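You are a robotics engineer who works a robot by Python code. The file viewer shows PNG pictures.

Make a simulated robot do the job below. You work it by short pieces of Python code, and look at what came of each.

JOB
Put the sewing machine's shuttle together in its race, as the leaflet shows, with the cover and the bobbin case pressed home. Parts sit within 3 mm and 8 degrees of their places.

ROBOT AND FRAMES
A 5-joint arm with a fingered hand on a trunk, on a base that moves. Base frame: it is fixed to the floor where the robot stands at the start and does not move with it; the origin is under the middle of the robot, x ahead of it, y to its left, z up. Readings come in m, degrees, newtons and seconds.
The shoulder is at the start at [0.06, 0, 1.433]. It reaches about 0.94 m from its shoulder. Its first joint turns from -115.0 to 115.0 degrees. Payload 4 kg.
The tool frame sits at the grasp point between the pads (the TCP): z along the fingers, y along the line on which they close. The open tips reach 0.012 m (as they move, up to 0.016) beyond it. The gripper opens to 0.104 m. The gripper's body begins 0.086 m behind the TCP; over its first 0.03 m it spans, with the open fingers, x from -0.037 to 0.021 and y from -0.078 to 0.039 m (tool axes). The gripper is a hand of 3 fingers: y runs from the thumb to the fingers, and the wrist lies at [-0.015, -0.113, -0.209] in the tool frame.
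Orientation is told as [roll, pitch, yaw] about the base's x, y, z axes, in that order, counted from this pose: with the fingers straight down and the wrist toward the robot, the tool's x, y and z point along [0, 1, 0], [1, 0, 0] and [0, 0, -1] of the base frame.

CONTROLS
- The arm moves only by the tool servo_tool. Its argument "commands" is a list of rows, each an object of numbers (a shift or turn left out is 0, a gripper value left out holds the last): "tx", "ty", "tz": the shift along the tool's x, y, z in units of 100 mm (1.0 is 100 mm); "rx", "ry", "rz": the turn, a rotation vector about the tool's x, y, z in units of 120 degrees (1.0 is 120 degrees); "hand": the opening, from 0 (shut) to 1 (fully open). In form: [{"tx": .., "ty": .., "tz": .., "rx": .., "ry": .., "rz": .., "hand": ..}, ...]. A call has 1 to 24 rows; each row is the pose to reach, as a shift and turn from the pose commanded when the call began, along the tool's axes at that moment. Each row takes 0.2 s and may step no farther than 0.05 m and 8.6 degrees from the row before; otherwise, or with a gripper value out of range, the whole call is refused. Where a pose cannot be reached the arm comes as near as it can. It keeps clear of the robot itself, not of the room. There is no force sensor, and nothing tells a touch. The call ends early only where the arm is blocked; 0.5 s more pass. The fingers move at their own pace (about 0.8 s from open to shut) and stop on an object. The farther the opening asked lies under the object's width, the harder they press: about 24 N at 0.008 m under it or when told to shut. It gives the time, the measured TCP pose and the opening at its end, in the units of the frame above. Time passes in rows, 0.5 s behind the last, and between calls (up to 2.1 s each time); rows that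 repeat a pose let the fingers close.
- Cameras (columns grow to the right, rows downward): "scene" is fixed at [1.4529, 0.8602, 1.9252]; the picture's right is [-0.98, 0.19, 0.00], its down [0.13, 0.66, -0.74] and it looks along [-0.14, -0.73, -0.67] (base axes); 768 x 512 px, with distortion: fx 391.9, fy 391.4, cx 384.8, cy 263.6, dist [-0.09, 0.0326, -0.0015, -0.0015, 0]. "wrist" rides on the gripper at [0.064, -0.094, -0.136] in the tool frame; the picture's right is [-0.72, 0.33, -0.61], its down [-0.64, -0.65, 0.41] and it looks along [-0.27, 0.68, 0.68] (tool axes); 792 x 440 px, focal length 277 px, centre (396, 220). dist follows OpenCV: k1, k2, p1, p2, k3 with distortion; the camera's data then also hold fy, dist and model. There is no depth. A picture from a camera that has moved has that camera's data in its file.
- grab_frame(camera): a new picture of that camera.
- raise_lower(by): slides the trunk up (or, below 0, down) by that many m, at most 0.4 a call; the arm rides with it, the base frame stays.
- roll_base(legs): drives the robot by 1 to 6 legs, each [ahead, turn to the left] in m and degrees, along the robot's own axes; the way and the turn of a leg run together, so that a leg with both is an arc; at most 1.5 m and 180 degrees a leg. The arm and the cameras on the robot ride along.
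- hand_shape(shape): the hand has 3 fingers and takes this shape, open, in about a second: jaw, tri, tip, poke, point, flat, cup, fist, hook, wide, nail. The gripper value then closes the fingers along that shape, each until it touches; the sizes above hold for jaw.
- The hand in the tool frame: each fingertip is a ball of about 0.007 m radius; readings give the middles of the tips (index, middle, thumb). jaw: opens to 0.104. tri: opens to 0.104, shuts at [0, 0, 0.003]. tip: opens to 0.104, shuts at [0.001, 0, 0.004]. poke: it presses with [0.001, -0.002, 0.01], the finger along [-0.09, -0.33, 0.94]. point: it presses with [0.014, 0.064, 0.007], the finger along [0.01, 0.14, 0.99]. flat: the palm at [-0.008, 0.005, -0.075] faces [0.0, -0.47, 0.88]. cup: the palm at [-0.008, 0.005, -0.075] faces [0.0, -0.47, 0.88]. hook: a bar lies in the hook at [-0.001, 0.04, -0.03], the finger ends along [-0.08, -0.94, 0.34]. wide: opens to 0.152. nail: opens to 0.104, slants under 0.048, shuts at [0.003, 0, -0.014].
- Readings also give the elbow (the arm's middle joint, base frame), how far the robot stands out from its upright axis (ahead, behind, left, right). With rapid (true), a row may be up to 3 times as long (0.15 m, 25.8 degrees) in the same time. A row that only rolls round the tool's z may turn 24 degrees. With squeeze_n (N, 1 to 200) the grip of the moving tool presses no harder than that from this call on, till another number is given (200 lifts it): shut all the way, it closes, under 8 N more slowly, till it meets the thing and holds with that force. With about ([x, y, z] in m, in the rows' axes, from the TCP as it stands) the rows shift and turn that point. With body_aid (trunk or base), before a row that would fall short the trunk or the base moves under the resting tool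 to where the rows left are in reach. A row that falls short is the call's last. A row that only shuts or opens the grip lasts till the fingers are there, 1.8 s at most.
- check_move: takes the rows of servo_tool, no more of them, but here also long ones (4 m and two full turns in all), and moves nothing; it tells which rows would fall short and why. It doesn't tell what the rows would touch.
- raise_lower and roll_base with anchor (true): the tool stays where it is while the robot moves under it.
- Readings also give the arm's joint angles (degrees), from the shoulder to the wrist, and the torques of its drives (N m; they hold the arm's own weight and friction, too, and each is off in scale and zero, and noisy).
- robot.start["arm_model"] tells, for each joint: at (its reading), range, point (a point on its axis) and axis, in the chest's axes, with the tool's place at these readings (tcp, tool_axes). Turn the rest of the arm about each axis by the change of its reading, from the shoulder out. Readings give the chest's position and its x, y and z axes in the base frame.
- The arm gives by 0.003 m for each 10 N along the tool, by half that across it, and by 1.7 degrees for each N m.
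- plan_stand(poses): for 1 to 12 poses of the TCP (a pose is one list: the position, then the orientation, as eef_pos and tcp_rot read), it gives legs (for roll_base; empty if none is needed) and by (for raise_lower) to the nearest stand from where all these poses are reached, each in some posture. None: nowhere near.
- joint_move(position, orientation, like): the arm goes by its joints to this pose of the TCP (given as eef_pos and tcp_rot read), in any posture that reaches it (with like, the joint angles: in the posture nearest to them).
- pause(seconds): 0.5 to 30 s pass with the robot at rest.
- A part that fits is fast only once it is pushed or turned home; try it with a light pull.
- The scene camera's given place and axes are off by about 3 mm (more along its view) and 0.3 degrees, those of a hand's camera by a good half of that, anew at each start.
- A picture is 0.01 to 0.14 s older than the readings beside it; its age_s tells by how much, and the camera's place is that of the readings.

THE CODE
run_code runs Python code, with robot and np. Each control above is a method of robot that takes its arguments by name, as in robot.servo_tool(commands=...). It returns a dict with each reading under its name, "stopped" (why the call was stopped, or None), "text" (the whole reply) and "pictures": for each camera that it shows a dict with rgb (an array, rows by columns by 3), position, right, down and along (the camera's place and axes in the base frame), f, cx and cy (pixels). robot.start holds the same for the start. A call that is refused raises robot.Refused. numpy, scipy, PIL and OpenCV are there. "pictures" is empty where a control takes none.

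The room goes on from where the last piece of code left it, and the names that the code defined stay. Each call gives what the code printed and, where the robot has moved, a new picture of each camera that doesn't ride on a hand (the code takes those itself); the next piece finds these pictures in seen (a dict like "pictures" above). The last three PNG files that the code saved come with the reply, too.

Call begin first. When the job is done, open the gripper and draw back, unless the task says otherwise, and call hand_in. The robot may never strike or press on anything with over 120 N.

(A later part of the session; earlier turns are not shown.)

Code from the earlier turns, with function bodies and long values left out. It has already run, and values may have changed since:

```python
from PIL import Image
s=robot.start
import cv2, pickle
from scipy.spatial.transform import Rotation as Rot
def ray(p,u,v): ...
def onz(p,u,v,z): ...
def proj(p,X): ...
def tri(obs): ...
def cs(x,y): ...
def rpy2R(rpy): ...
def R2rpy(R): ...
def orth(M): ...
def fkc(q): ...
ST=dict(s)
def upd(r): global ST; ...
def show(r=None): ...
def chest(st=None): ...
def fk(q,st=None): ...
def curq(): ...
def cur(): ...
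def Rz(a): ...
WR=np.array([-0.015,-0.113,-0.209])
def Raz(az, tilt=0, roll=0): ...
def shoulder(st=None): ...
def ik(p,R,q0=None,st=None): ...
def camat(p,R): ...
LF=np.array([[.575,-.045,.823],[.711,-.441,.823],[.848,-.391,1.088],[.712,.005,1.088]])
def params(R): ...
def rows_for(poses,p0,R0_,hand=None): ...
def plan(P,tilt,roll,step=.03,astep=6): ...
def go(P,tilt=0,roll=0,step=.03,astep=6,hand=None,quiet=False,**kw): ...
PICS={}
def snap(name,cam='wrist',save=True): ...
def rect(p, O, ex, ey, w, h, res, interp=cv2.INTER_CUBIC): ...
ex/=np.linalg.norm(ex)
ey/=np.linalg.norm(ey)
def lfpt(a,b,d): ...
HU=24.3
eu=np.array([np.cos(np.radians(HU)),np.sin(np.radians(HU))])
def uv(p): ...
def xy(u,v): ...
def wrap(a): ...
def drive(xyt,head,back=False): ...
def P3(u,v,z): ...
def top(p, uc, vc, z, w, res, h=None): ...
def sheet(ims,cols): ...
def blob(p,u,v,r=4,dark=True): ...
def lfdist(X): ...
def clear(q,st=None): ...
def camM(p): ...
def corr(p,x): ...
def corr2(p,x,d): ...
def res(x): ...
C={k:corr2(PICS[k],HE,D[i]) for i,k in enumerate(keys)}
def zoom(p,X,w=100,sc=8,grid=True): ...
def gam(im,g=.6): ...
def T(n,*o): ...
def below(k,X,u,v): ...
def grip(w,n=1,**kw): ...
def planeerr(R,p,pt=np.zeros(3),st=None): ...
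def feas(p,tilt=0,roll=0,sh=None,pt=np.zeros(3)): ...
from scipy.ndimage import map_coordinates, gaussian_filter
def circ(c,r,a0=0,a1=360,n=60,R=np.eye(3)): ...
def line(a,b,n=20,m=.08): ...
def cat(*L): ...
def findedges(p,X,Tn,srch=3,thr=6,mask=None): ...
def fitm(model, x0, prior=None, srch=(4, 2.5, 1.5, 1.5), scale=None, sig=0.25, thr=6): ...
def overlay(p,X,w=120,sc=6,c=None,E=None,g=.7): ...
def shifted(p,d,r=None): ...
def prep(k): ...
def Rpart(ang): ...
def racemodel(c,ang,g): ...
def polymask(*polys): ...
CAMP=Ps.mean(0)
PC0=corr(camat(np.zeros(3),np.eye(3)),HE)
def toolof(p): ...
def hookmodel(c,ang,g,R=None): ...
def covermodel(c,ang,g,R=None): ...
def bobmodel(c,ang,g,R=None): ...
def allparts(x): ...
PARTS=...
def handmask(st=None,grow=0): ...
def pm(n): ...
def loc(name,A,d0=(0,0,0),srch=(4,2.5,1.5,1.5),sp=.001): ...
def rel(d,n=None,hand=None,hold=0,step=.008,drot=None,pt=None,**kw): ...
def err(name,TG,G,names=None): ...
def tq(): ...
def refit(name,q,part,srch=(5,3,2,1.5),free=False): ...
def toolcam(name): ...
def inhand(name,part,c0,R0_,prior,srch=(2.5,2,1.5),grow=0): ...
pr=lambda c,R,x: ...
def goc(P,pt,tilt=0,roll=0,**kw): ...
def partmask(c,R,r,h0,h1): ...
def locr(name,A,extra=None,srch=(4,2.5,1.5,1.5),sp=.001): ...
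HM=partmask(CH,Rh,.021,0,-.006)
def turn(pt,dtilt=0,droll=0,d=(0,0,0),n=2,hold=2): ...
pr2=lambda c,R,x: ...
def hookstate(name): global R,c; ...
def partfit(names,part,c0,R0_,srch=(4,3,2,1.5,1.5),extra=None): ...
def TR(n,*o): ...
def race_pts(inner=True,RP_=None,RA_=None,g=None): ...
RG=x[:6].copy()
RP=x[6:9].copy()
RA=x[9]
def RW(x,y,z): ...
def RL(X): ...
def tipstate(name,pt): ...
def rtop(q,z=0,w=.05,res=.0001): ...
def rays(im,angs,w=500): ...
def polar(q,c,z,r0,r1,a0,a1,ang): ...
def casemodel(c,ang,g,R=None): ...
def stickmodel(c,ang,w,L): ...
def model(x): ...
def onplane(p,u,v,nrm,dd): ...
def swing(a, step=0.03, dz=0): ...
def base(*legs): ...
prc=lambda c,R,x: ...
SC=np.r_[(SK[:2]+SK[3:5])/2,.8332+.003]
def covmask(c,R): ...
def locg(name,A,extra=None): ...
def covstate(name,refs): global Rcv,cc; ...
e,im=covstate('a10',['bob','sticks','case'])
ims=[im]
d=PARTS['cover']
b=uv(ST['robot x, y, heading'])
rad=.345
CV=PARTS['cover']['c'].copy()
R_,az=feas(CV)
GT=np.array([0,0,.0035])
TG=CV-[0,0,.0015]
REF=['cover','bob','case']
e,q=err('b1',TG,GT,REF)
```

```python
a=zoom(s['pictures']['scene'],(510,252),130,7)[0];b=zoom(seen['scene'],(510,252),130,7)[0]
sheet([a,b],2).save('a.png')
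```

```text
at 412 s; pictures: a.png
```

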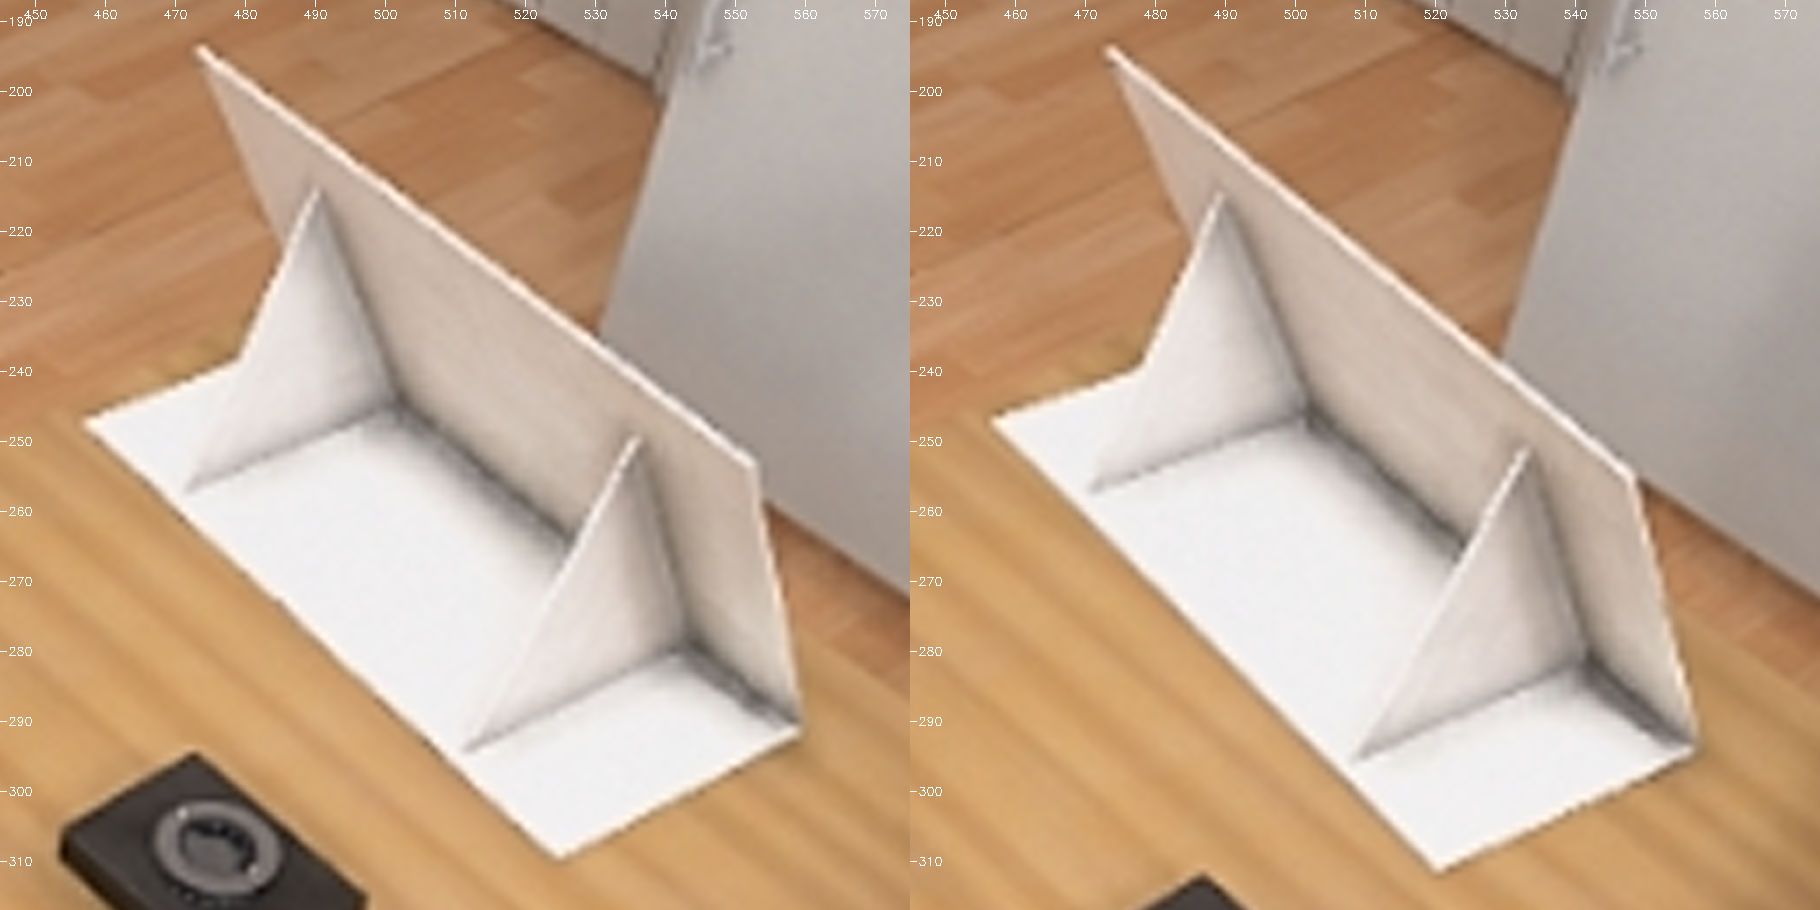

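```python
LFO=np.array([.012,.006,0])
LPTS=np.array([LF[3]+ex*a+ey*b for a in np.linspace(0,.42,30) for b in np.linspace(0,.3,22)]+[LF[3]+ex*a+ey*b+(np.r_[.041,.011,-.265]-ey*b)*f for a in (.07,.35) for b in (.06,.15,.24) for f in np.linspace(0,1,14)])+LFO
HANDP=np.array([[x_,y_,z_] for x_ in(-.03,.025) for y_ in(-.07,0,.075) for z_ in(.012,-.04,-.09)]+[CAMP,CAMP+[.025,0,0],WR,WR/2])
def handclear(p,R): return np.linalg.norm((p+HANDP@R.T)[:,None]-LPTS[None],axis=2).min()
plan0=plan
def plan(*a,**k):
    poses=plan0(*a,**k);m=min(handclear(*x) for x in poses)
    assert m>.04,'too near the leaflet %.3f'%m
    return poses
base0=base
def base(*legs):
    b=np.array(ST['robot x, y, heading']);p,R=cur();pl=Rz(-b[2])@(p-np.r_[b[:2],0]);Rl=Rz(-b[2])@R;m=9
    for a,t in legs:
        for i in range(20):
            b[2]+=t/40;b[:2]+=a/20*np.array([np.cos(np.radians(b[2])),np.sin(np.radians(b[2]))]);b[2]+=t/40
            m=min(m,handclear(Rz(b[2])@pl+np.r_[b[:2],0],Rz(b[2])@Rl))
    assert m>.06,'too near the leaflet %.3f'%m
    return base0(*legs)
REF=['cover','case']
rel(-e+[0,0,.008],step=.005,hold=2);e,q=err('b2',TG,GT,REF)
rel(-e+[0,0,.0003],step=.003,hold=2);e,q=err('b2',TG,GT,REF);print(tq())
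for i in range(3):
    if abs(e[2]-.0002)<.0005 and np.abs(e[:2]).max()<.001: break
    rel(-(e-[0,0,.0002])*.7,hold=2);e,q=err('b2',TG,GT,REF);print(tq())
Image.fromarray(overlay(q,q['A'][0],160,5,c=(375,280))).save('b.png')
```

```text
b2 cam shift mm [-0.38 -0.07  0.32] sd [0.24 0.27 0.35] rms 0.25 99
  err mm [0.84 0.35 8.07] tool axes [-0.11  0.92 -8.06] reading-vision [1.7 0.5 1.2] rpy [ 0.09 -0.14 30.46]
b2 cam shift mm [-1.39 -0.52  0.23] sd [0.24 0.26 0.36] rms 0.22 85
  err mm [-0.29 -0.72  0.42] tool axes [-0.48 -0.62 -0.42] reading-vision [0.3 0.3 0.3] rpy [-0.01 -0.21 30.41]
[  0.74 -29.25  -9.2   -0.44   0.08]
at 414 s; pictures: scene, b.png
```

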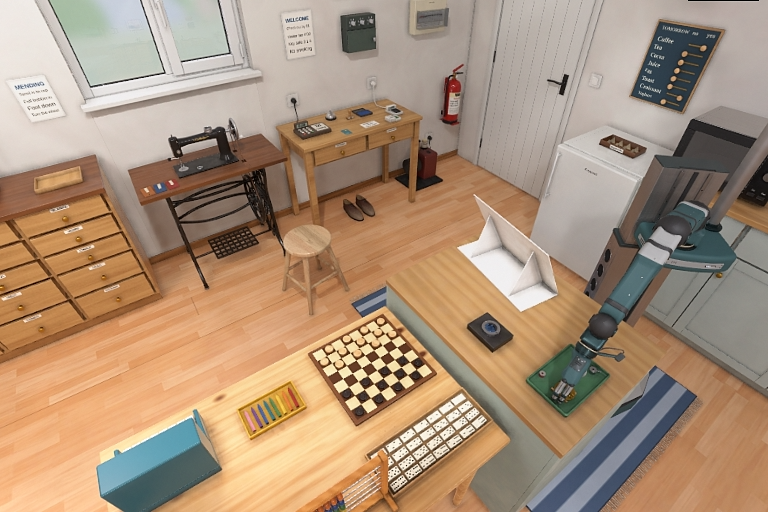

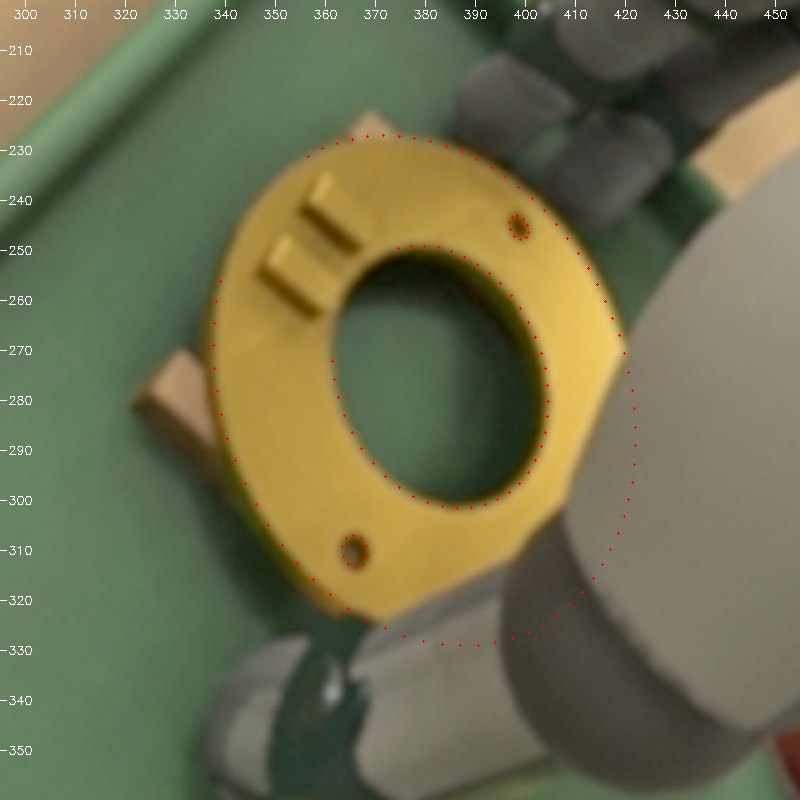

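```python
tp,tR=toolof(C['b2']);cc0=tR.T@(CV-tp);Rc0=tR.T@Rpart(PARTS['cover']['a']);print(cc0)
prc=lambda c,R,x:np.r_[(c-cc0)/.003,x[3:6]/.1]
cc,Rcv,im=inhand('b2','cover',cc0,Rc0,prc)
r=grip(.04,6,squeeze_n=10);print(r['opening'],r['fingertips'],tq());snap('b3',save=False)
cc,Rcv,im=inhand('b3','cover',cc,Rcv,prc,srch=(4,3,2,1.5));ims=[im]
rel([0,0,.015],step=.003,hold=3);snap('b4',save=False);print(ST['opening'],ST['fingertips'])
cc,Rcv,im=inhand('b4','cover',cc,Rcv,prc,srch=(4,3,2,1.5));ims.append(im)
sheet(ims,2).save('a.png')
```

```text
[0.0005 0.0006 0.0024]
b2 c [0.13 1.17 3.27] up [-0.006 -0.009 -1.   ] dir 87.4 sd [0.25 0.36 0.55] [0.4 0.4 0.3] rms 0.17 86
0.0568 [[0.0078, 0.0354, 0.0035], [-0.0088, 0.0363, 0.0036], [-0.0003, -0.0369, 0.0035]] [  0.63 -29.1   -9.09  -0.44   0.1 ]
b3 c [0.23 0.99 3.06] up [-0.004  0.001 -1.   ] dir 87.4 sd [0.28 0.46 0.66] [0.5 0.6 0.6] rms 0.11 56
0.0568 [[0.0078, 0.0354, 0.0035], [-0.0088, 0.0363, 0.0036], [-0.0003, -0.0369, 0.0035]]
b4 c [0.34 0.83 2.9 ] up [ 0.008 -0.    -1.   ] dir 87.5 sd [0.26 0.43 0.62] [0.5 0.6 0.6] rms 0.08 58
at 418 s; pictures: scene, a.png
```

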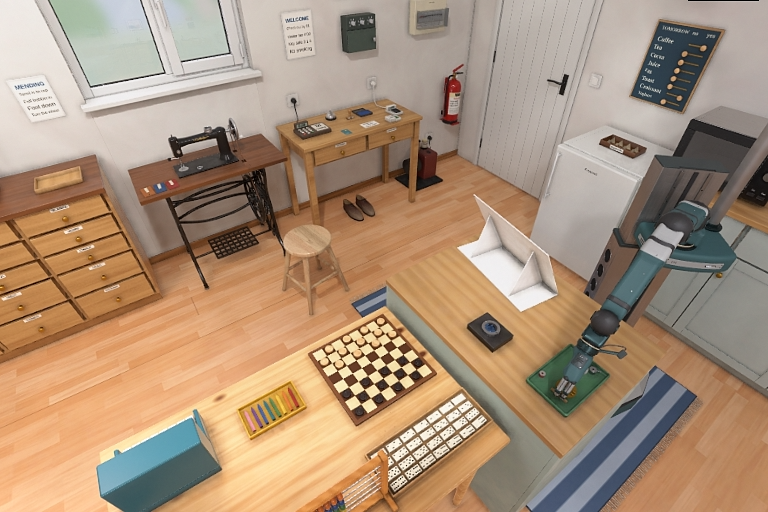

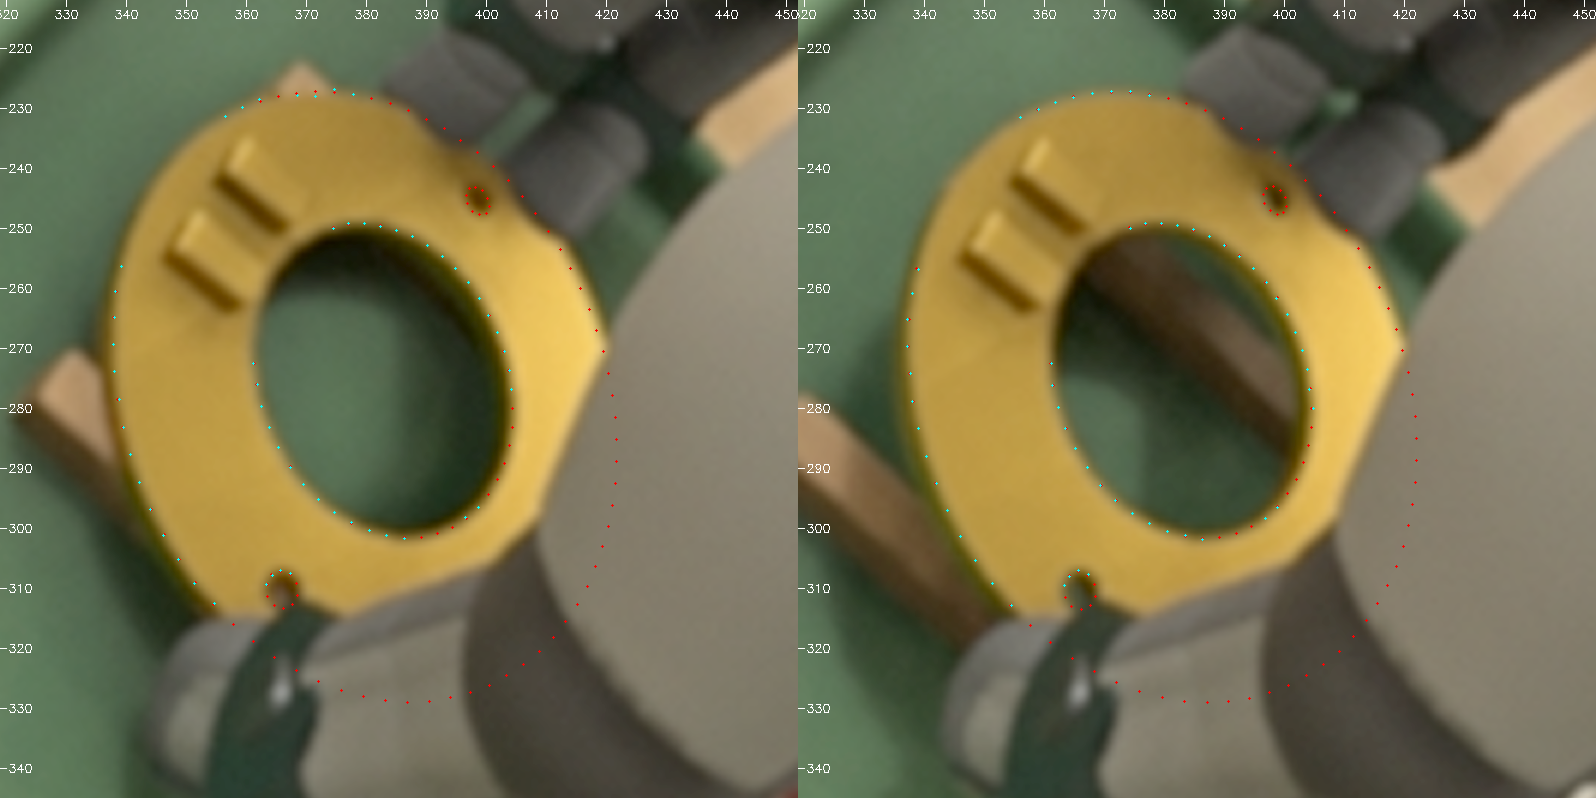

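```python
rel([0,0,.035],step=.008)
go(P3(.22,-.27,.895),0,0,step=.015);base([0,23])
go(P3(.20,-.25,.895),0,0,step=.015);base([0,wrap(HU+90-ST['robot x, y, heading'][2])])
go(P3(.18,-.27,.895),0,0,step=.015)
b=uv(ST['robot x, y, heading']);base([.15,0])
go(P3(.18,-.22,.895),0,0,step=.015)
b=uv(ST['robot x, y, heading']);base([.025-b[1],0])
snap('b5',save=False);cc,Rcv,im=inhand('b5','cover',cc,Rcv,prc)
```

```text
t 423.1 pos [0.653, 0.1419, 0.895] rpy [-0.1, 0.2, 17.2] open 0.0568 q [52.5, 34.7, 119.6, -11.1, -0.1] base [0.1313, -0.0826, 69.7] chestz 1.1493 stop None
base [-0.348 -0.264] 67.9 hand [ 0.179 -0.054] 0.8955 q [ 52.6  34.7 119.5 -10.9  -0.2] stop None  [0.0, 0.0001, 1.0]
t 428.1 pos [0.6289, 0.1533, 0.8981] rpy [-0.2, -0.2, 18.1] open 0.057 q [74.2, 34.1, 120.0, -11.3, -0.1] base [0.1338, -0.0844, 92.2] chestz 1.1494 stop None
base [-0.345 -0.265] 89.9 hand [ 0.157 -0.047] 0.8982 q [ 74.3  34.  119.9 -11.2  -0.2] stop None  [0.0002, 0.0, 1.0]
t 433.1 pos [0.6175, 0.1271, 0.9003] rpy [0.1, 0.0, 15.4] open 0.0556 q [98.8, 34.2, 118.9, -10.1, 0.1] base [0.1368, -0.0843, 114.2] chestz 1.1494 stop None
base [-0.349 -0.116] 90.0 hand [ 0.18  -0.117] 0.9003 q [ 98.8  34.2 119.  -10.2   0. ] stop None  [-0.0002, 0.0008, 1.0]
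t 436.7 pos [0.598, 0.172, 0.9003] rpy [0.0, 0.0, 5.1] open 0.0556 q [109.3, 36.6, 114.2, -7.8, 0.0] base [0.0716, 0.05, 114.3] chestz 1.1493 stop None
base [-0.348  0.025] 90.1 hand [ 0.182 -0.081] 0.9007 q [109.3  36.5 114.2  -7.7   0. ] stop None  [-0.0002, 0.0008, 1.0]
b5 c [0.67 0.61 2.92] up [ 0.019 -0.043 -0.999] dir 87.6 sd [0.33 0.59 0.85] [0.6 0.8 5.7] rms 0.35 51
at 439 s; pictures: scene
```

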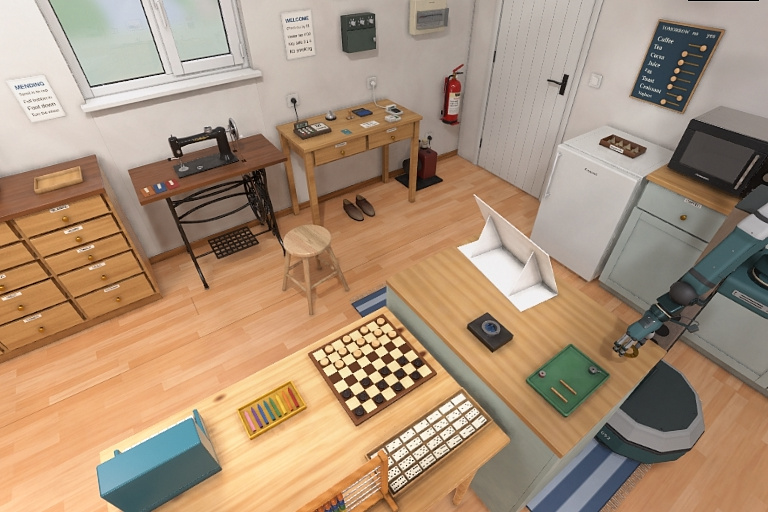

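```python
ims=[im];print(ST['fingertips'])
rad=.28
base([rad*np.pi/4,-45])
go(P3(.22,-.11,.895),0,0,step=.015)
base([rad*np.pi/4,wrap(HU-ST['robot x, y, heading'][2])])
snap('b6',save=False);cc,Rcv,im=inhand('b6','cover',cc,Rcv,prc);ims.append(im);print(ST['fingertips'])
sheet(ims,2).save('b.png')
```

```text
[[0.0095, 0.0363, 0.0042], [-0.0095, 0.0349, 0.0043], [-0.0003, -0.0369, 0.0035]]
base [-0.267  0.223] 45.6 hand [ 0.044 -0.219] 0.9002 q [109.4  36.8 113.1  -6.7   0.4] stop None  [0.0054, 0.0145, 0.9999]
t 444.6 pos [0.5817, 0.292, 0.8973] rpy [0.2, -0.3, -20.2] open 0.0556 q [88.4, 38.5, 110.0, -6.0, 1.9] base [0.0073, 0.3923, 69.9] chestz 1.1464 stop None
base [-0.065  0.302] -0.9 hand [ 0.02  -0.269] 0.8962 q [ 88.3  42.8 104.1  -3.    1.4] stop None  [-0.0099, 0.0225, 0.9997]
b6 c [ 1.05 -1.    0.34] up [ 0.081 -0.019 -0.997] dir 86.0 sd [0.38 0.8  1.22] [0.7 1.  0.9] rms 0.29 41
[[0.0089, 0.0343, 0.0038], [-0.0095, 0.0349, 0.0043], [-0.0003, -0.0369, 0.0035]]
at 448 s; pictures: scene, b.png
```

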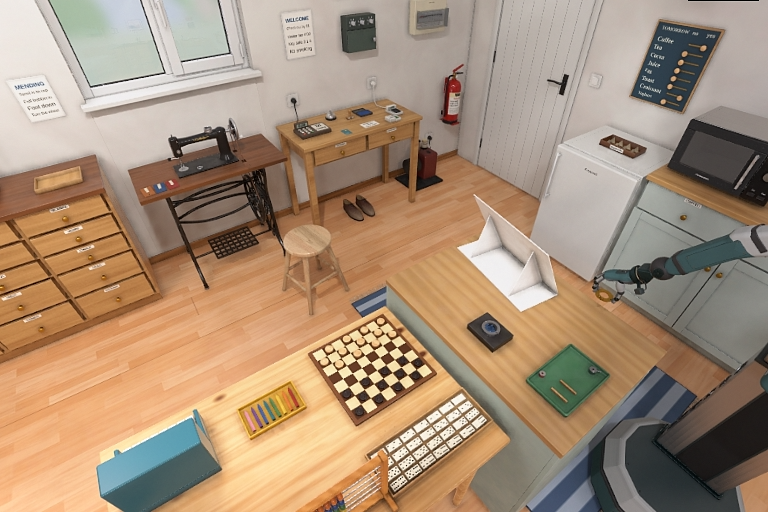

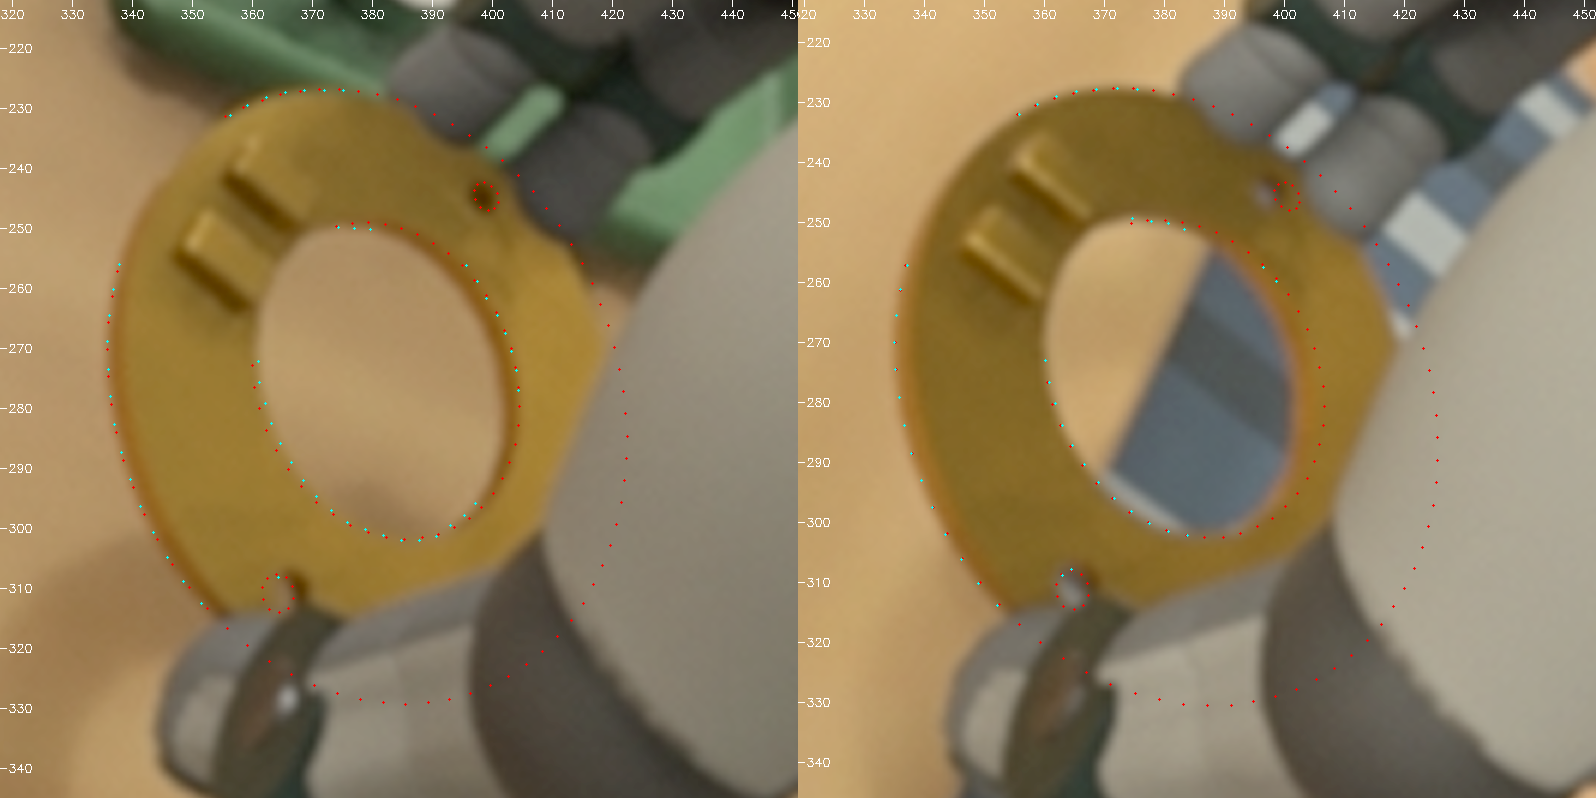

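```python
cc,Rcv,_=inhand('b4','cover',np.array([.0003,.0008,.0029]),Rc0,prc)
base([.20,1.2],[.225,0])
def azneed(Rin): return RA-np.degrees(np.arctan2(Rin[0,1],Rin[1,1]))
R_,az=feas(RP+[0,0,.003],pt=cc);print(az,azneed(Rcv),ik(RP+[0,0,.006],R_))
```

```text
b4 c [0.34 0.83 2.9 ] up [ 0.008 -0.    -1.   ] dir 87.5 sd [0.26 0.43 0.62] [0.5 0.6 0.6] rms 0.08 58
base [-0.055  0.303] -0.6 hand [ 0.031 -0.266] 0.8946 q [ 88.4  42.8 104.8  -3.6   1.3] stop stopped in leg 1: the robot was blocked (the scanner: something stands in the base's way); the commanded pose is now the measured one  [-0.0099, 0.0225, 0.9997]
-37.08736817489099 -64.31505255190524 (array([59.7682, 92.2303, 12.3106, 28.3327,  1.8197]), np.float64(36.228887294234596), np.float64(11.366786281063186))
at 450 s; pictures: scene
```

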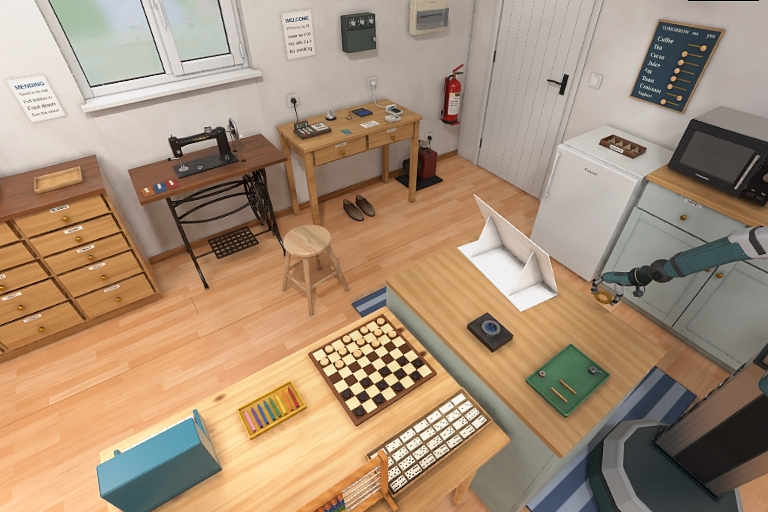

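```python
print(ST['stands out'])
go(P3(.17,-.2,.895),0,0,step=.015)
base([-.10,0],[0,16])
b=uv(ST['robot x, y, heading']);h=np.radians(wrap(ST['robot x, y, heading'][2]-HU))
base([(.335-b[1])/np.sin(h),0],[0,-np.degrees(h)])
```

```text
[0.286, 0.286, 0.331, 0.635]
t 453.6 pos [0.5815, 0.1862, 0.8979] rpy [-0.1, 0.0, -50.5] open 0.0553 q [73.5, 38.2, 113.2, -7.0, 0.6] base [0.1676, 0.5525, 23.7] chestz 1.1458 stop None
base [-0.153  0.307] 15.0 hand [ 0.201 -0.119] 0.901 q [ 73.5  34.3 118.1  -9.    1. ] stop None  [0.0035, 0.0128, 0.9999]
base [-0.05   0.331] -0.3 hand [ 0.179 -0.169] 0.8991 q [ 73.5  38.  113.1  -6.5   0.8] stop None  [-0.0107, 0.0229, 0.9997]
at 459 s; pictures: scene
```

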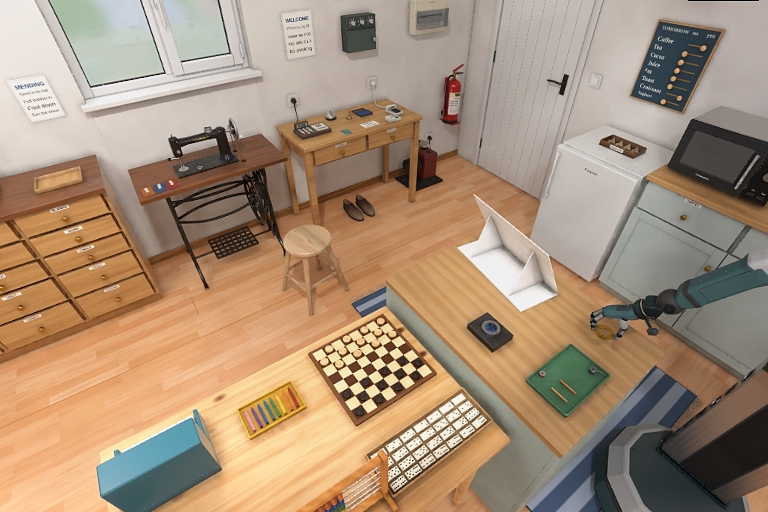

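```python
base([.2,0.5]);go(P3(.2,-.2,.90),0,0,step=.015)
b=uv(ST['robot x, y, heading']);base([.378-b[0],0])
go(P3(.52,-.17,.90),0,0,step=.015);base([0,-40])
R_,az=feas(RP+[0,0,.003],pt=cc);print(az,azneed(Rcv),ik(RP+[0,0,.006],R_),uv(shoulder()))
```

```text
base [0.154 0.335] 0.5 hand [ 0.386 -0.168] 0.8981 q [ 73.4  37.9 113.4  -6.8   0.8] stop None  [-0.0093, 0.0224, 0.9997]
t 464.3 pos [0.6051, 0.199, 0.8971] rpy [0.2, 0.1, -68.4] open 0.0558 q [93.1, 38.4, 112.6, -6.6, -0.1] base [0.344, 0.6676, 24.8] chestz 1.1465 stop None
base [0.374 0.335] 0.2 hand [ 0.426 -0.2  ] 0.8962 q [ 93.1  38.2 112.9  -6.6  -0.1] stop None  [-0.0058, 0.0194, 0.9998]
t 468.6 pos [0.8937, 0.362, 0.9005] rpy [0.0, -0.1, -59.1] open 0.0558 q [82.8, 33.1, 121.5, -11.3, 1.0] base [0.5455, 0.7584, 24.5] chestz 1.1455 stop None
base [0.378 0.329] -39.8 hand [ 0.161 -0.142] 0.899 q [ 82.7  33.1 121.3 -11.    0.8] stop None  [-0.0028, 0.0074, 1.0]
-64.7923886814307 -64.31505255190524 (array([49.2788, 63.0263, 65.5096, 14.9118,  0.077 ]), np.float64(0.004600619880390996), np.float64(0.011394847435902347)) [0.4248 0.3037]
at 471 s; pictures: scene
```

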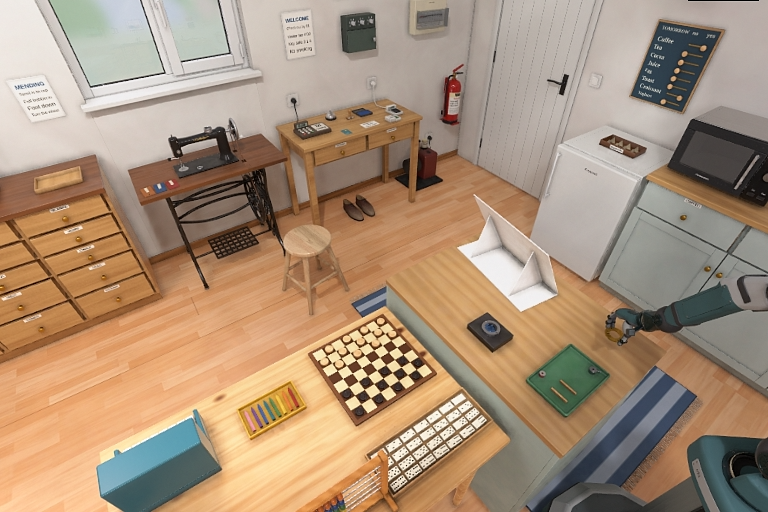

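```python
go(P3(.40,-.25,.91),0,0,step=.015);print(ST['chest axes'][2])
goc(RP+[0,0,.04],cc,0,0,step=.012);upd(robot.pause(seconds=1));print(ST['chest axes'][2])
def coverstate(name,fit=True):
    global cc,Rcv
    q,tp,tR=locr(name,race_pts(False),covmask(cc,Rcv))
    c_,R_,im=inhand(name,'cover',cc,Rcv,prc,srch=(1.5,1.5,1.2))
    if fit: cc,Rcv=c_,R_
    W=tR@Rcv;X=tp+tR@cc
    print('  cover top in race',RL(X).round(2),'yaw',round(np.degrees(np.arctan2(*W[1::-1,1]))-RA,2),'up',(Rpart(RA).T@W[:,2]).round(3),ST['chest axes'][2])
    return X,q,im
X,q,im=coverstate('d1',False)
sheet([overlay(q,q['A'][0],200,4,c=(360,290),E=q['E']),im],2).save('a.png')
```

```text
t 476.5 pos [0.8147, 0.2347, 0.9097] rpy [-0.6, 0.1, -69.9] open 0.0557 q [54.6, 35.8, 113.0, -5.1, -0.1] base [0.5516, 0.7545, -15.5] chestz 1.1464 stop None
[0.0032, 0.0122, 0.9999]
t 480.2 pos [0.9296, 0.0978, 0.9011] rpy [0.1, -0.5, -66.2] open 0.0557 q [49.9, 59.1, 67.9, 16.1, 1.1] base [0.5516, 0.7546, -15.5] chestz 1.1464 stop None
[0.0031, 0.0121, 0.9999]
d1 shift [-0.44  0.08 -1.36] sd [0.26 0.25 0.35] rms 0.32 61 read-vis [ 0.3  1.  -0.2] tq [  0.81 -28.7   -9.61  -0.48   0.1 ]
d1 c [0.36 1.3  2.83] up [ 0.01  -0.006 -1.   ] dir 87.7 sd [0.34 0.59 0.84] [0.8 0.8 0.7] rms 0.17 48
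  cover top in race [-3.59 -0.33 40.25] yaw -1.59 up [-0.002  0.007  1.   ] [0.0031, 0.0121, 0.9999]
at 481 s; pictures: scene, a.png
```

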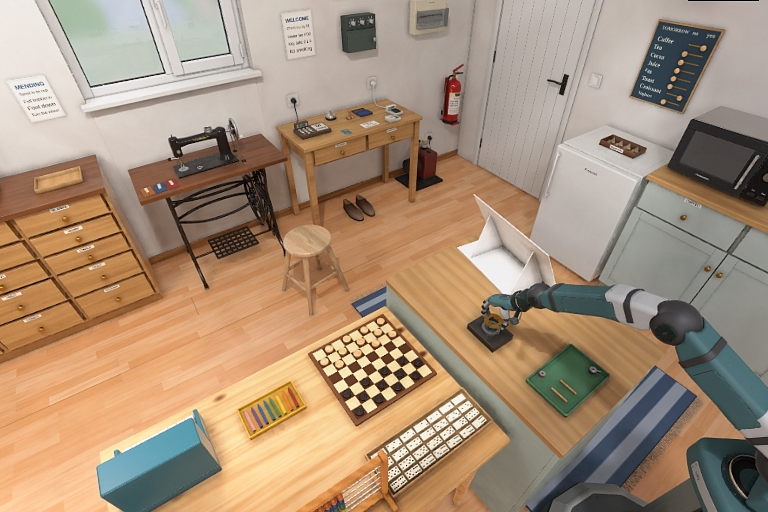

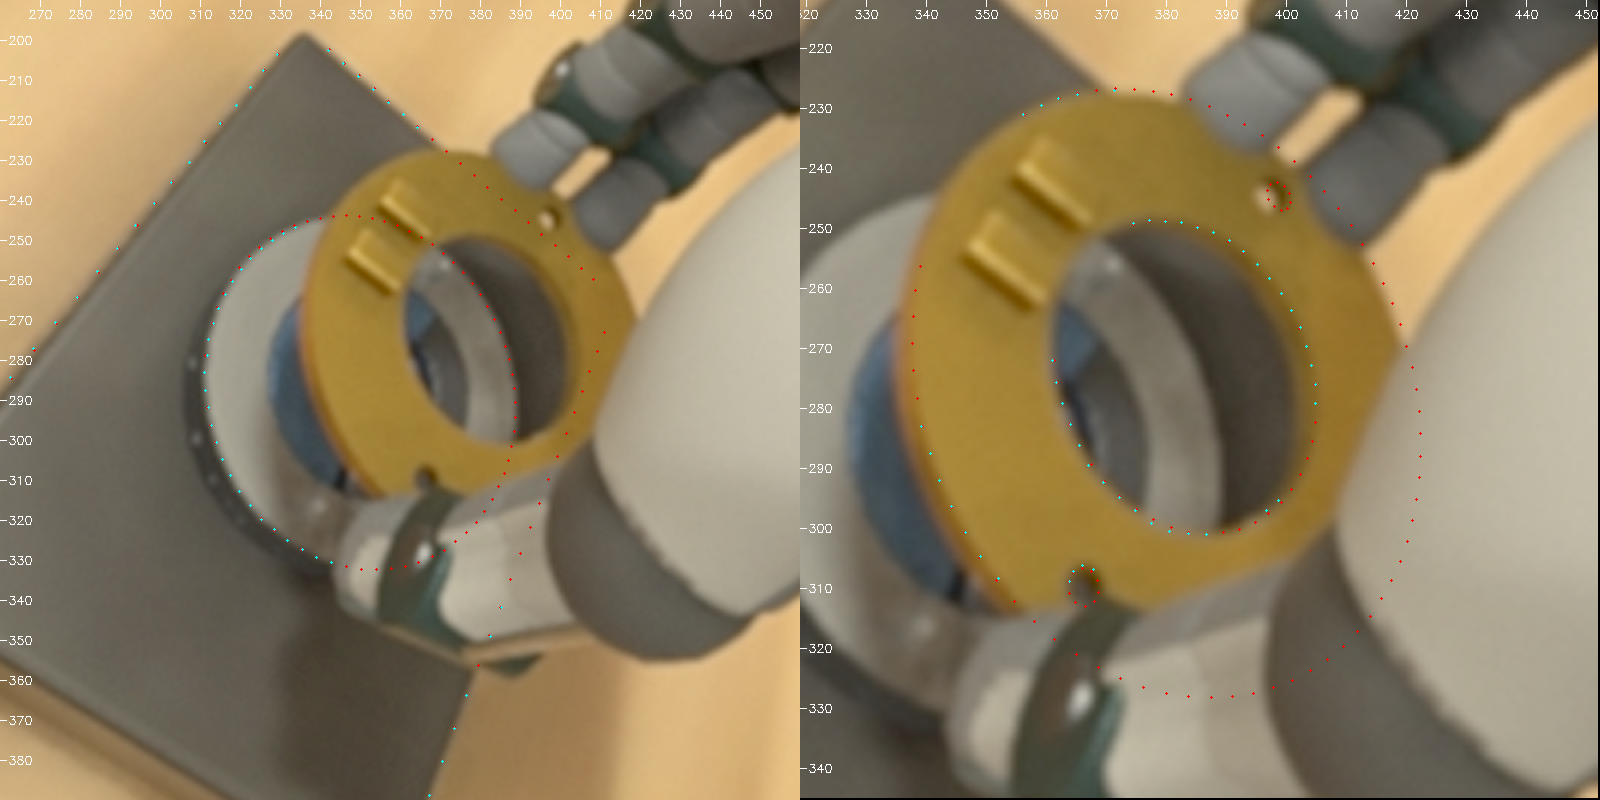

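```python
def blocksil(p,c,ang,bx,by,hb,rb,H=.020,sides=(0,1,2,3),n=20):
    R=Rpart(ang);cam=R.T@(p['position']-c);out=[]
    for i,(ax,sg,half,L) in enumerate([(1,-1,by,bx),(0,1,bx,by),(1,1,by,bx),(0,-1,bx,by)]):
        if i not in sides: continue
        a=cam[ax]*sg;zc=-hb-rb if a<half else -hb-H+rb
        v=np.array([half-rb-a,zc-cam[2]]);v/=np.linalg.norm(v);nn=np.array([-v[1],v[0]]);pt=np.array([half-rb,zc])+rb*nn
        A=np.zeros(3);A[ax]=sg*pt[0];A[2]=pt[1];B=A.copy();A[1-ax]=-L;B[1-ax]=L
        out.append(line(c+R@A,c+R@B,n))
    return cat(*out)
def oksides(p):
    cam=Rpart(RA).T@(p['position']-RP)
    return tuple(i for i,a in enumerate([-cam[1]-.05,cam[0]-.065,cam[1]-.05,-cam[0]-.065]) if a<.022)
def race2(p,c,ang,g,sides,inner=False):
    Ro,Ri,hb,bx,by,rb=g;R=Rpart(ang)
    L=[circ(c,Ro,n=90,R=R),blocksil(p,c,ang,bx,by,hb,rb,sides=sides)]
    if inner: L.append(circ(c,Ri,200,340,24,R))
    return cat(*L)
ks=['R4','R6','h1','h7','h8','h9','n1','n3','n6','n7','m4','m1'];bs={k:prep(k) for k in ks}
mk={k:handmask(PICS[k]['st'])|(HM if k=='h1' else False) for k in ks};sd_={k:oksides(bs[k]) for k in ks};print(sd_)
def model(x):
    o=[]
    for i,k in enumerate(ks):
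        p=shifted(bs[k],x[10+6*i:13+6*i],x[13+6*i:16+6*i]);o.append((p,*race2(p,x[6:9],x[9],x[:6],sd_[k],k in('R6','n6','n7','m4','n1')),mk[k]))
    return o
x0=np.r_[RG[:5],.0015,RP,RA,np.zeros(6*len(ks))]
x,sd,rms,n_,E=fitm(model,x0,prior=lambda x:np.r_[(x[10:].reshape(-1,6)/([.0008]*3+[.0012]*3)).ravel(),(x[5]-.0015)/.001],srch=(3,2,1.5,1.5))
print(x[:10]*1000,sd[:10]*1000,rms,n_)
for m,k in zip(model(x),ks): C[k]=m[0]
RG2=x[:6].copy();RP=x[6:9].copy();RA=x[9]
PN=TR('pin near',('h7',311,290.5),('h8',263.3,292.5),('h9',287.7,276.5),('R6',270.6,301))
PF=TR('pin far',('h7',361.7,245.8),('h8',325.5,251.8),('R6',308.8,235.7),('R4',173.6,350))
PT=TR('post (earlier)',*[(k,*blob(C[k],*proj(C[k],RW(0,0,11.3))[0],3,False)) for k in ('n6','n7')])
u,v=blob(C['m4'],*proj(C['m4'],PT)[0],3,False);POST=onz(C['m4'],u,v,PT[2]);print('post now',RL(POST))
```

```text
{'R4': (0, 1, 2, 3), 'R6': (0, 1, 2, 3), 'h1': (0, 1, 2), 'h7': (0, 1, 2), 'h8': (0, 1, 2), 'h9': (0, 1, 2, 3), 'n1': (0, 1, 2), 'n3': (0, 1, 2), 'n6': (0, 1, 2), 'n7': (0, 1, 2, 3), 'm4': (0, 1, 2, 3), 'm1': (0, 1, 2)}
[   32.3775    21.0945    11.9242    64.9848    49.9705     1.9819   931.2081    93.193    858.0947 23157.7957] [ 0.1534  0.1066  0.4079  0.3118  0.2424  0.6652  0.2856  0.4174  0.9002 35.6997] 0.12413158558060294 1748
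pin near [-26.7   0.2   5.3] [[-0.1, 0.1], [-0.1, 0.1], [0.0, -0.2], [-0.0, 0.1]]
pin far [26.6  0.2  6.2] [[0.2, 0.1], [-0.2, -0.1], [0.0, -0.0], [-0.1, -0.1]]
post (earlier) [ 0.3  0.1 11.3] [[0.0, 0.1], [-0.1, -0.0]]
post now [-0.2938 -0.1133 11.2542]
at 481 s; pictures: none, as the robot has not moved
```

```python
cc=np.array([.00042,.0007,.00265]);Rcv=Rc0@Rz(87.5-np.degrees(np.arctan2(Rc0[0,1],Rc0[1,1])));print(np.degrees(np.arctan2(Rcv[0,1],Rcv[1,1])))
Rcv=np.array([[np.sin(np.radians(87.5-90)),np.sin(np.radians(87.5)),0],[np.cos(np.radians(87.5-90)),np.cos(np.radians(87.5)),0],[0,0,-1.]]);print(np.linalg.det(Rcv))
def ringmask(c,R):
    m=partmask(c,R,.0325,0,-.003)
    def fill(h):
        a=np.zeros((440,792),np.uint8);cv2.fillConvexPoly(a,cv2.convexHull(proj(PC0,circ(c+R[:,2]*h,.0167,n=40,R=R)[0]).astype(np.int32)),1);return a
    hole=cv2.erode(fill(0)&fill(-.003),np.ones((5,5))).astype(bool)
    return m&~hole
def loc2(name,extra=None,inner=False,post=False,take=True,more=None,sp=.0008):
    if take: snap(name,save=False)
    p=prep(name);mk=handmask(p['st'])
    if extra is not None: mk=mk|extra
    sides=oksides(p);ob=[None]
    def model(x):
        q=shifted(p,x[:3],x[3:]);A=race2(q,RP,RA,RG2,sides,inner)
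        return [(q,*(cat(A,more) if more else A),mk)]
    pr_=lambda x:np.r_[x[:3]/sp,x[3:]/.0012,(proj(shifted(p,x[:3],x[3:]),POST)[0]-ob[0])/.15 if ob[0] is not None else []]
    x,sd,rms,n_,E=fitm(model,np.zeros(6),prior=pr_,srch=(4,2.5,1.5,1.5),scale=.001)
    if post:
        u0=proj(model(x)[0][0],POST)[0];ob[0]=np.array(blob(p,*u0,3,False));print('  post px diff',(ob[0]-u0).round(2))
        if np.abs(ob[0]-u0).max()<1.2: x,sd,rms,n_,E=fitm(model,x,prior=pr_,srch=(1.5,),scale=.001)
    q,X_,_,_=model(x)[0];C[name]=q;q['E']=E[0];q['A']=(X_,);tp,tR=toolof(q)
    print(name,'shift',(x[:3]*1000).round(2),'sd',(sd[:3]*1000).round(2),'rms',round(rms,2),n_,'read-vis',((p['st']['eef_pos']-tp)*1000).round(1),'tq',tq())
    return q,tp,tR
def coverstate(name,post=False):
    q,tp,tR=loc2(name,ringmask(cc,Rcv),inner=True,post=post)
    W=tR@Rcv;X=tp+tR@cc;yaw=np.degrees(np.arctan2(*W[1::-1,1]))-RA
    print('  cover top in race',RL(X).round(2),'yaw',round(yaw,2),'up',(Rpart(RA).T@W[:,2]).round(3),ST['chest axes'][2])
    im=overlay(q,np.r_[q['A'][0],covermodel(X,0,PARTS['cover']['g'],W)[0]],133,6,c=(375,282),E=q['E'])
    return X,q,im
rel([0,0,.01]);base([-.026,0])
goc(RP+[0,0,.03],cc,0,0,step=.008);upd(robot.pause(seconds=1))
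X,q,im=coverstate('d2');Image.fromarray(im).save('b.png')
```

```text
87.49999752330046
1.0
base [0.359 0.351] -39.6 hand [ 0.422 -0.41 ] 0.913 q [49.8 58.9 66.8 17.8  0.6] stop None  [-0.0095, 0.0093, 0.9999]
t 486.5 pos [0.9367, 0.0954, 0.8901] rpy [0.0, -0.3, -62.7] open 0.056 q [47.1, 65.7, 57.4, 20.4, 0.1] base [0.5249, 0.7663, -15.3] chestz 1.1465 stop None
d2 shift [-0.23  0.51 -0.93] sd [0.26 0.26 0.3 ] rms 0.28 70 read-vis [ 0.8 -0.1  0.1] tq [  1.1  -29.3  -10.31  -0.43   0.14]
  cover top in race [-0.81 11.46 29.43] yaw 1.65 up [-0.006  0.003  1.   ] [-0.0028, 0.0152, 0.9999]
at 488 s; pictures: scene, b.png
```

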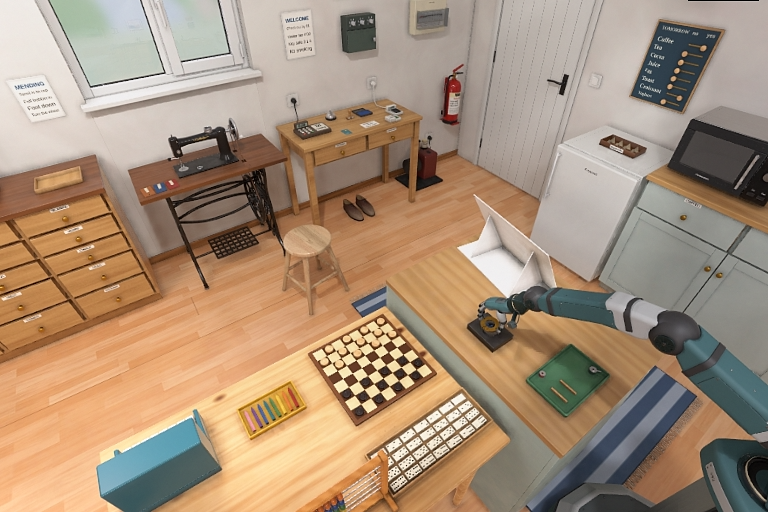

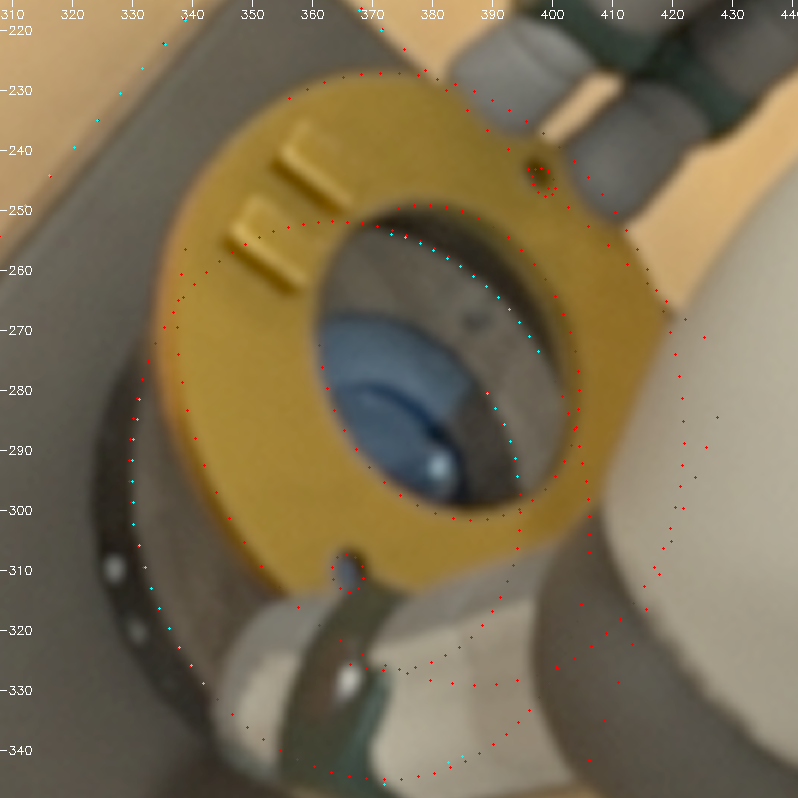

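```python
def coversil(p,c,R,th=.003):
    Ro,Ri,Rp,rh=PARTS['cover']['g'];c=np.array(c);out=[]
    for r,sg,n in ((Ro,1,90),(Ri,-1,50)):
        X,Tn=circ(c,r,n=n,R=R);nr=(X-c)/r*sg;face=((p['position']-X)*nr).sum(1)>0
        X=X-np.outer(face,R[:,2])*th
        loc_=(X-c)@R;keep=~((abs(loc_[:,0])<.013)&(loc_[:,1]>0)&(r==Ri))
        out.append((X[keep],Tn[keep]))
    return cat(*out)
def lugs(c,R,lg):
    x0,x1,y0,y1,h=lg;e=lambda a,b,z:np.array(c)+R@np.array([a,b,z])
    return cat(line(e(x0,y0,h),e(x0,y1,h),6,.2),line(e(x0,y1,h),e(x1,y1,h),3,.3),line(e(-x1,y0,h),e(-x1,y1,h),6,.2),line(e(-x1,y1,h),e(-x0,y1,h),3,.3))
def chroma(p):
    a=p['rgb'].astype(float);y=(a[...,0]+a[...,1])/2-a[...,2];q=dict(p);q['g']=gaussian_filter(np.stack([y,y*0,a.mean(2)*.5],-1),(.5,.5,0));return q
def coverfit(name,c0,R0_,sz=.0005,chrom=True):
    p=toolcam(name);p=chroma(p) if chrom else p;mk=handmask(p['st'],-2);Rf=lambda x:Rot.from_rotvec(x[3:6]).as_matrix()@R0_
    x,sd,rms,n_,E=fitm(lambda x:[(p,*coversil(p,x[:3],Rf(x)),mk)],np.r_[c0,0,0,0],prior=lambda x:np.r_[(x[:3]-CCP)/[.001,.0005,sz],x[3:5]/.1,x[5]/.0001],srch=(2.5,2,1.5),scale=[.001]*3+[.02]*3)
    R=Rf(x);print(name,'c',(x[:3]*1000).round(2),'up',R[:,2].round(3),'sd',(sd[:3]*1000).round(2),np.degrees(sd[3:]).round(1),'rms',round(rms,2),n_)
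    hs=cat(circ(x[:3]+R[:,0]*.0265,.0017,n=10,R=R),circ(x[:3]-R[:,0]*.0265,.0017,n=10,R=R))
    return x[:3],R,overlay(p,np.r_[coversil(p,x[:3],R)[0],hs[0]],114,7,c=(378,275),E=E[0])
CCP=cc.copy();ims=[]
for i in range(3):
    upd(robot.pause(seconds=1.5));print(ST['chest axes'][2],ST['eef_pos'])
snap('d3',save=False)
for k in ['b4','d1','d2','d3']:
    c_,R_,im=coverfit(k,cc,Rcv);ims.append(im)
sheet(ims,2).save('a.png')
```

```text
[-0.0042, 0.0139, 0.9999] [0.9403, 0.0976, 0.89]
[-0.004, 0.0141, 0.9999] [0.9406, 0.098, 0.8902]
[-0.0037, 0.0143, 0.9999] [0.9407, 0.098, 0.8901]
b4 c [-0.21  1.17  2.26] up [ 0.038 -0.084 -0.996] sd [0.16 0.22 0.34] [0.6 0.9 0. ] rms 0.29 48
d1 c [0.31 1.06 2.7 ] up [ 0.009 -0.006 -1.   ] sd [0.13 0.24 0.34] [0.5 0.5 0. ] rms 0.31 68
d2 c [0.71 0.97 2.64] up [ 0.049  0.013 -0.999] sd [0.13 0.24 0.35] [0.5 0.5 0. ] rms 0.28 57
d3 c [0.95 1.31 2.43] up [ 0.015  0.009 -1.   ] sd [0.12 0.23 0.33] [0.5 0.5 0. ] rms 0.17 54
at 492 s; pictures: scene, a.png
```

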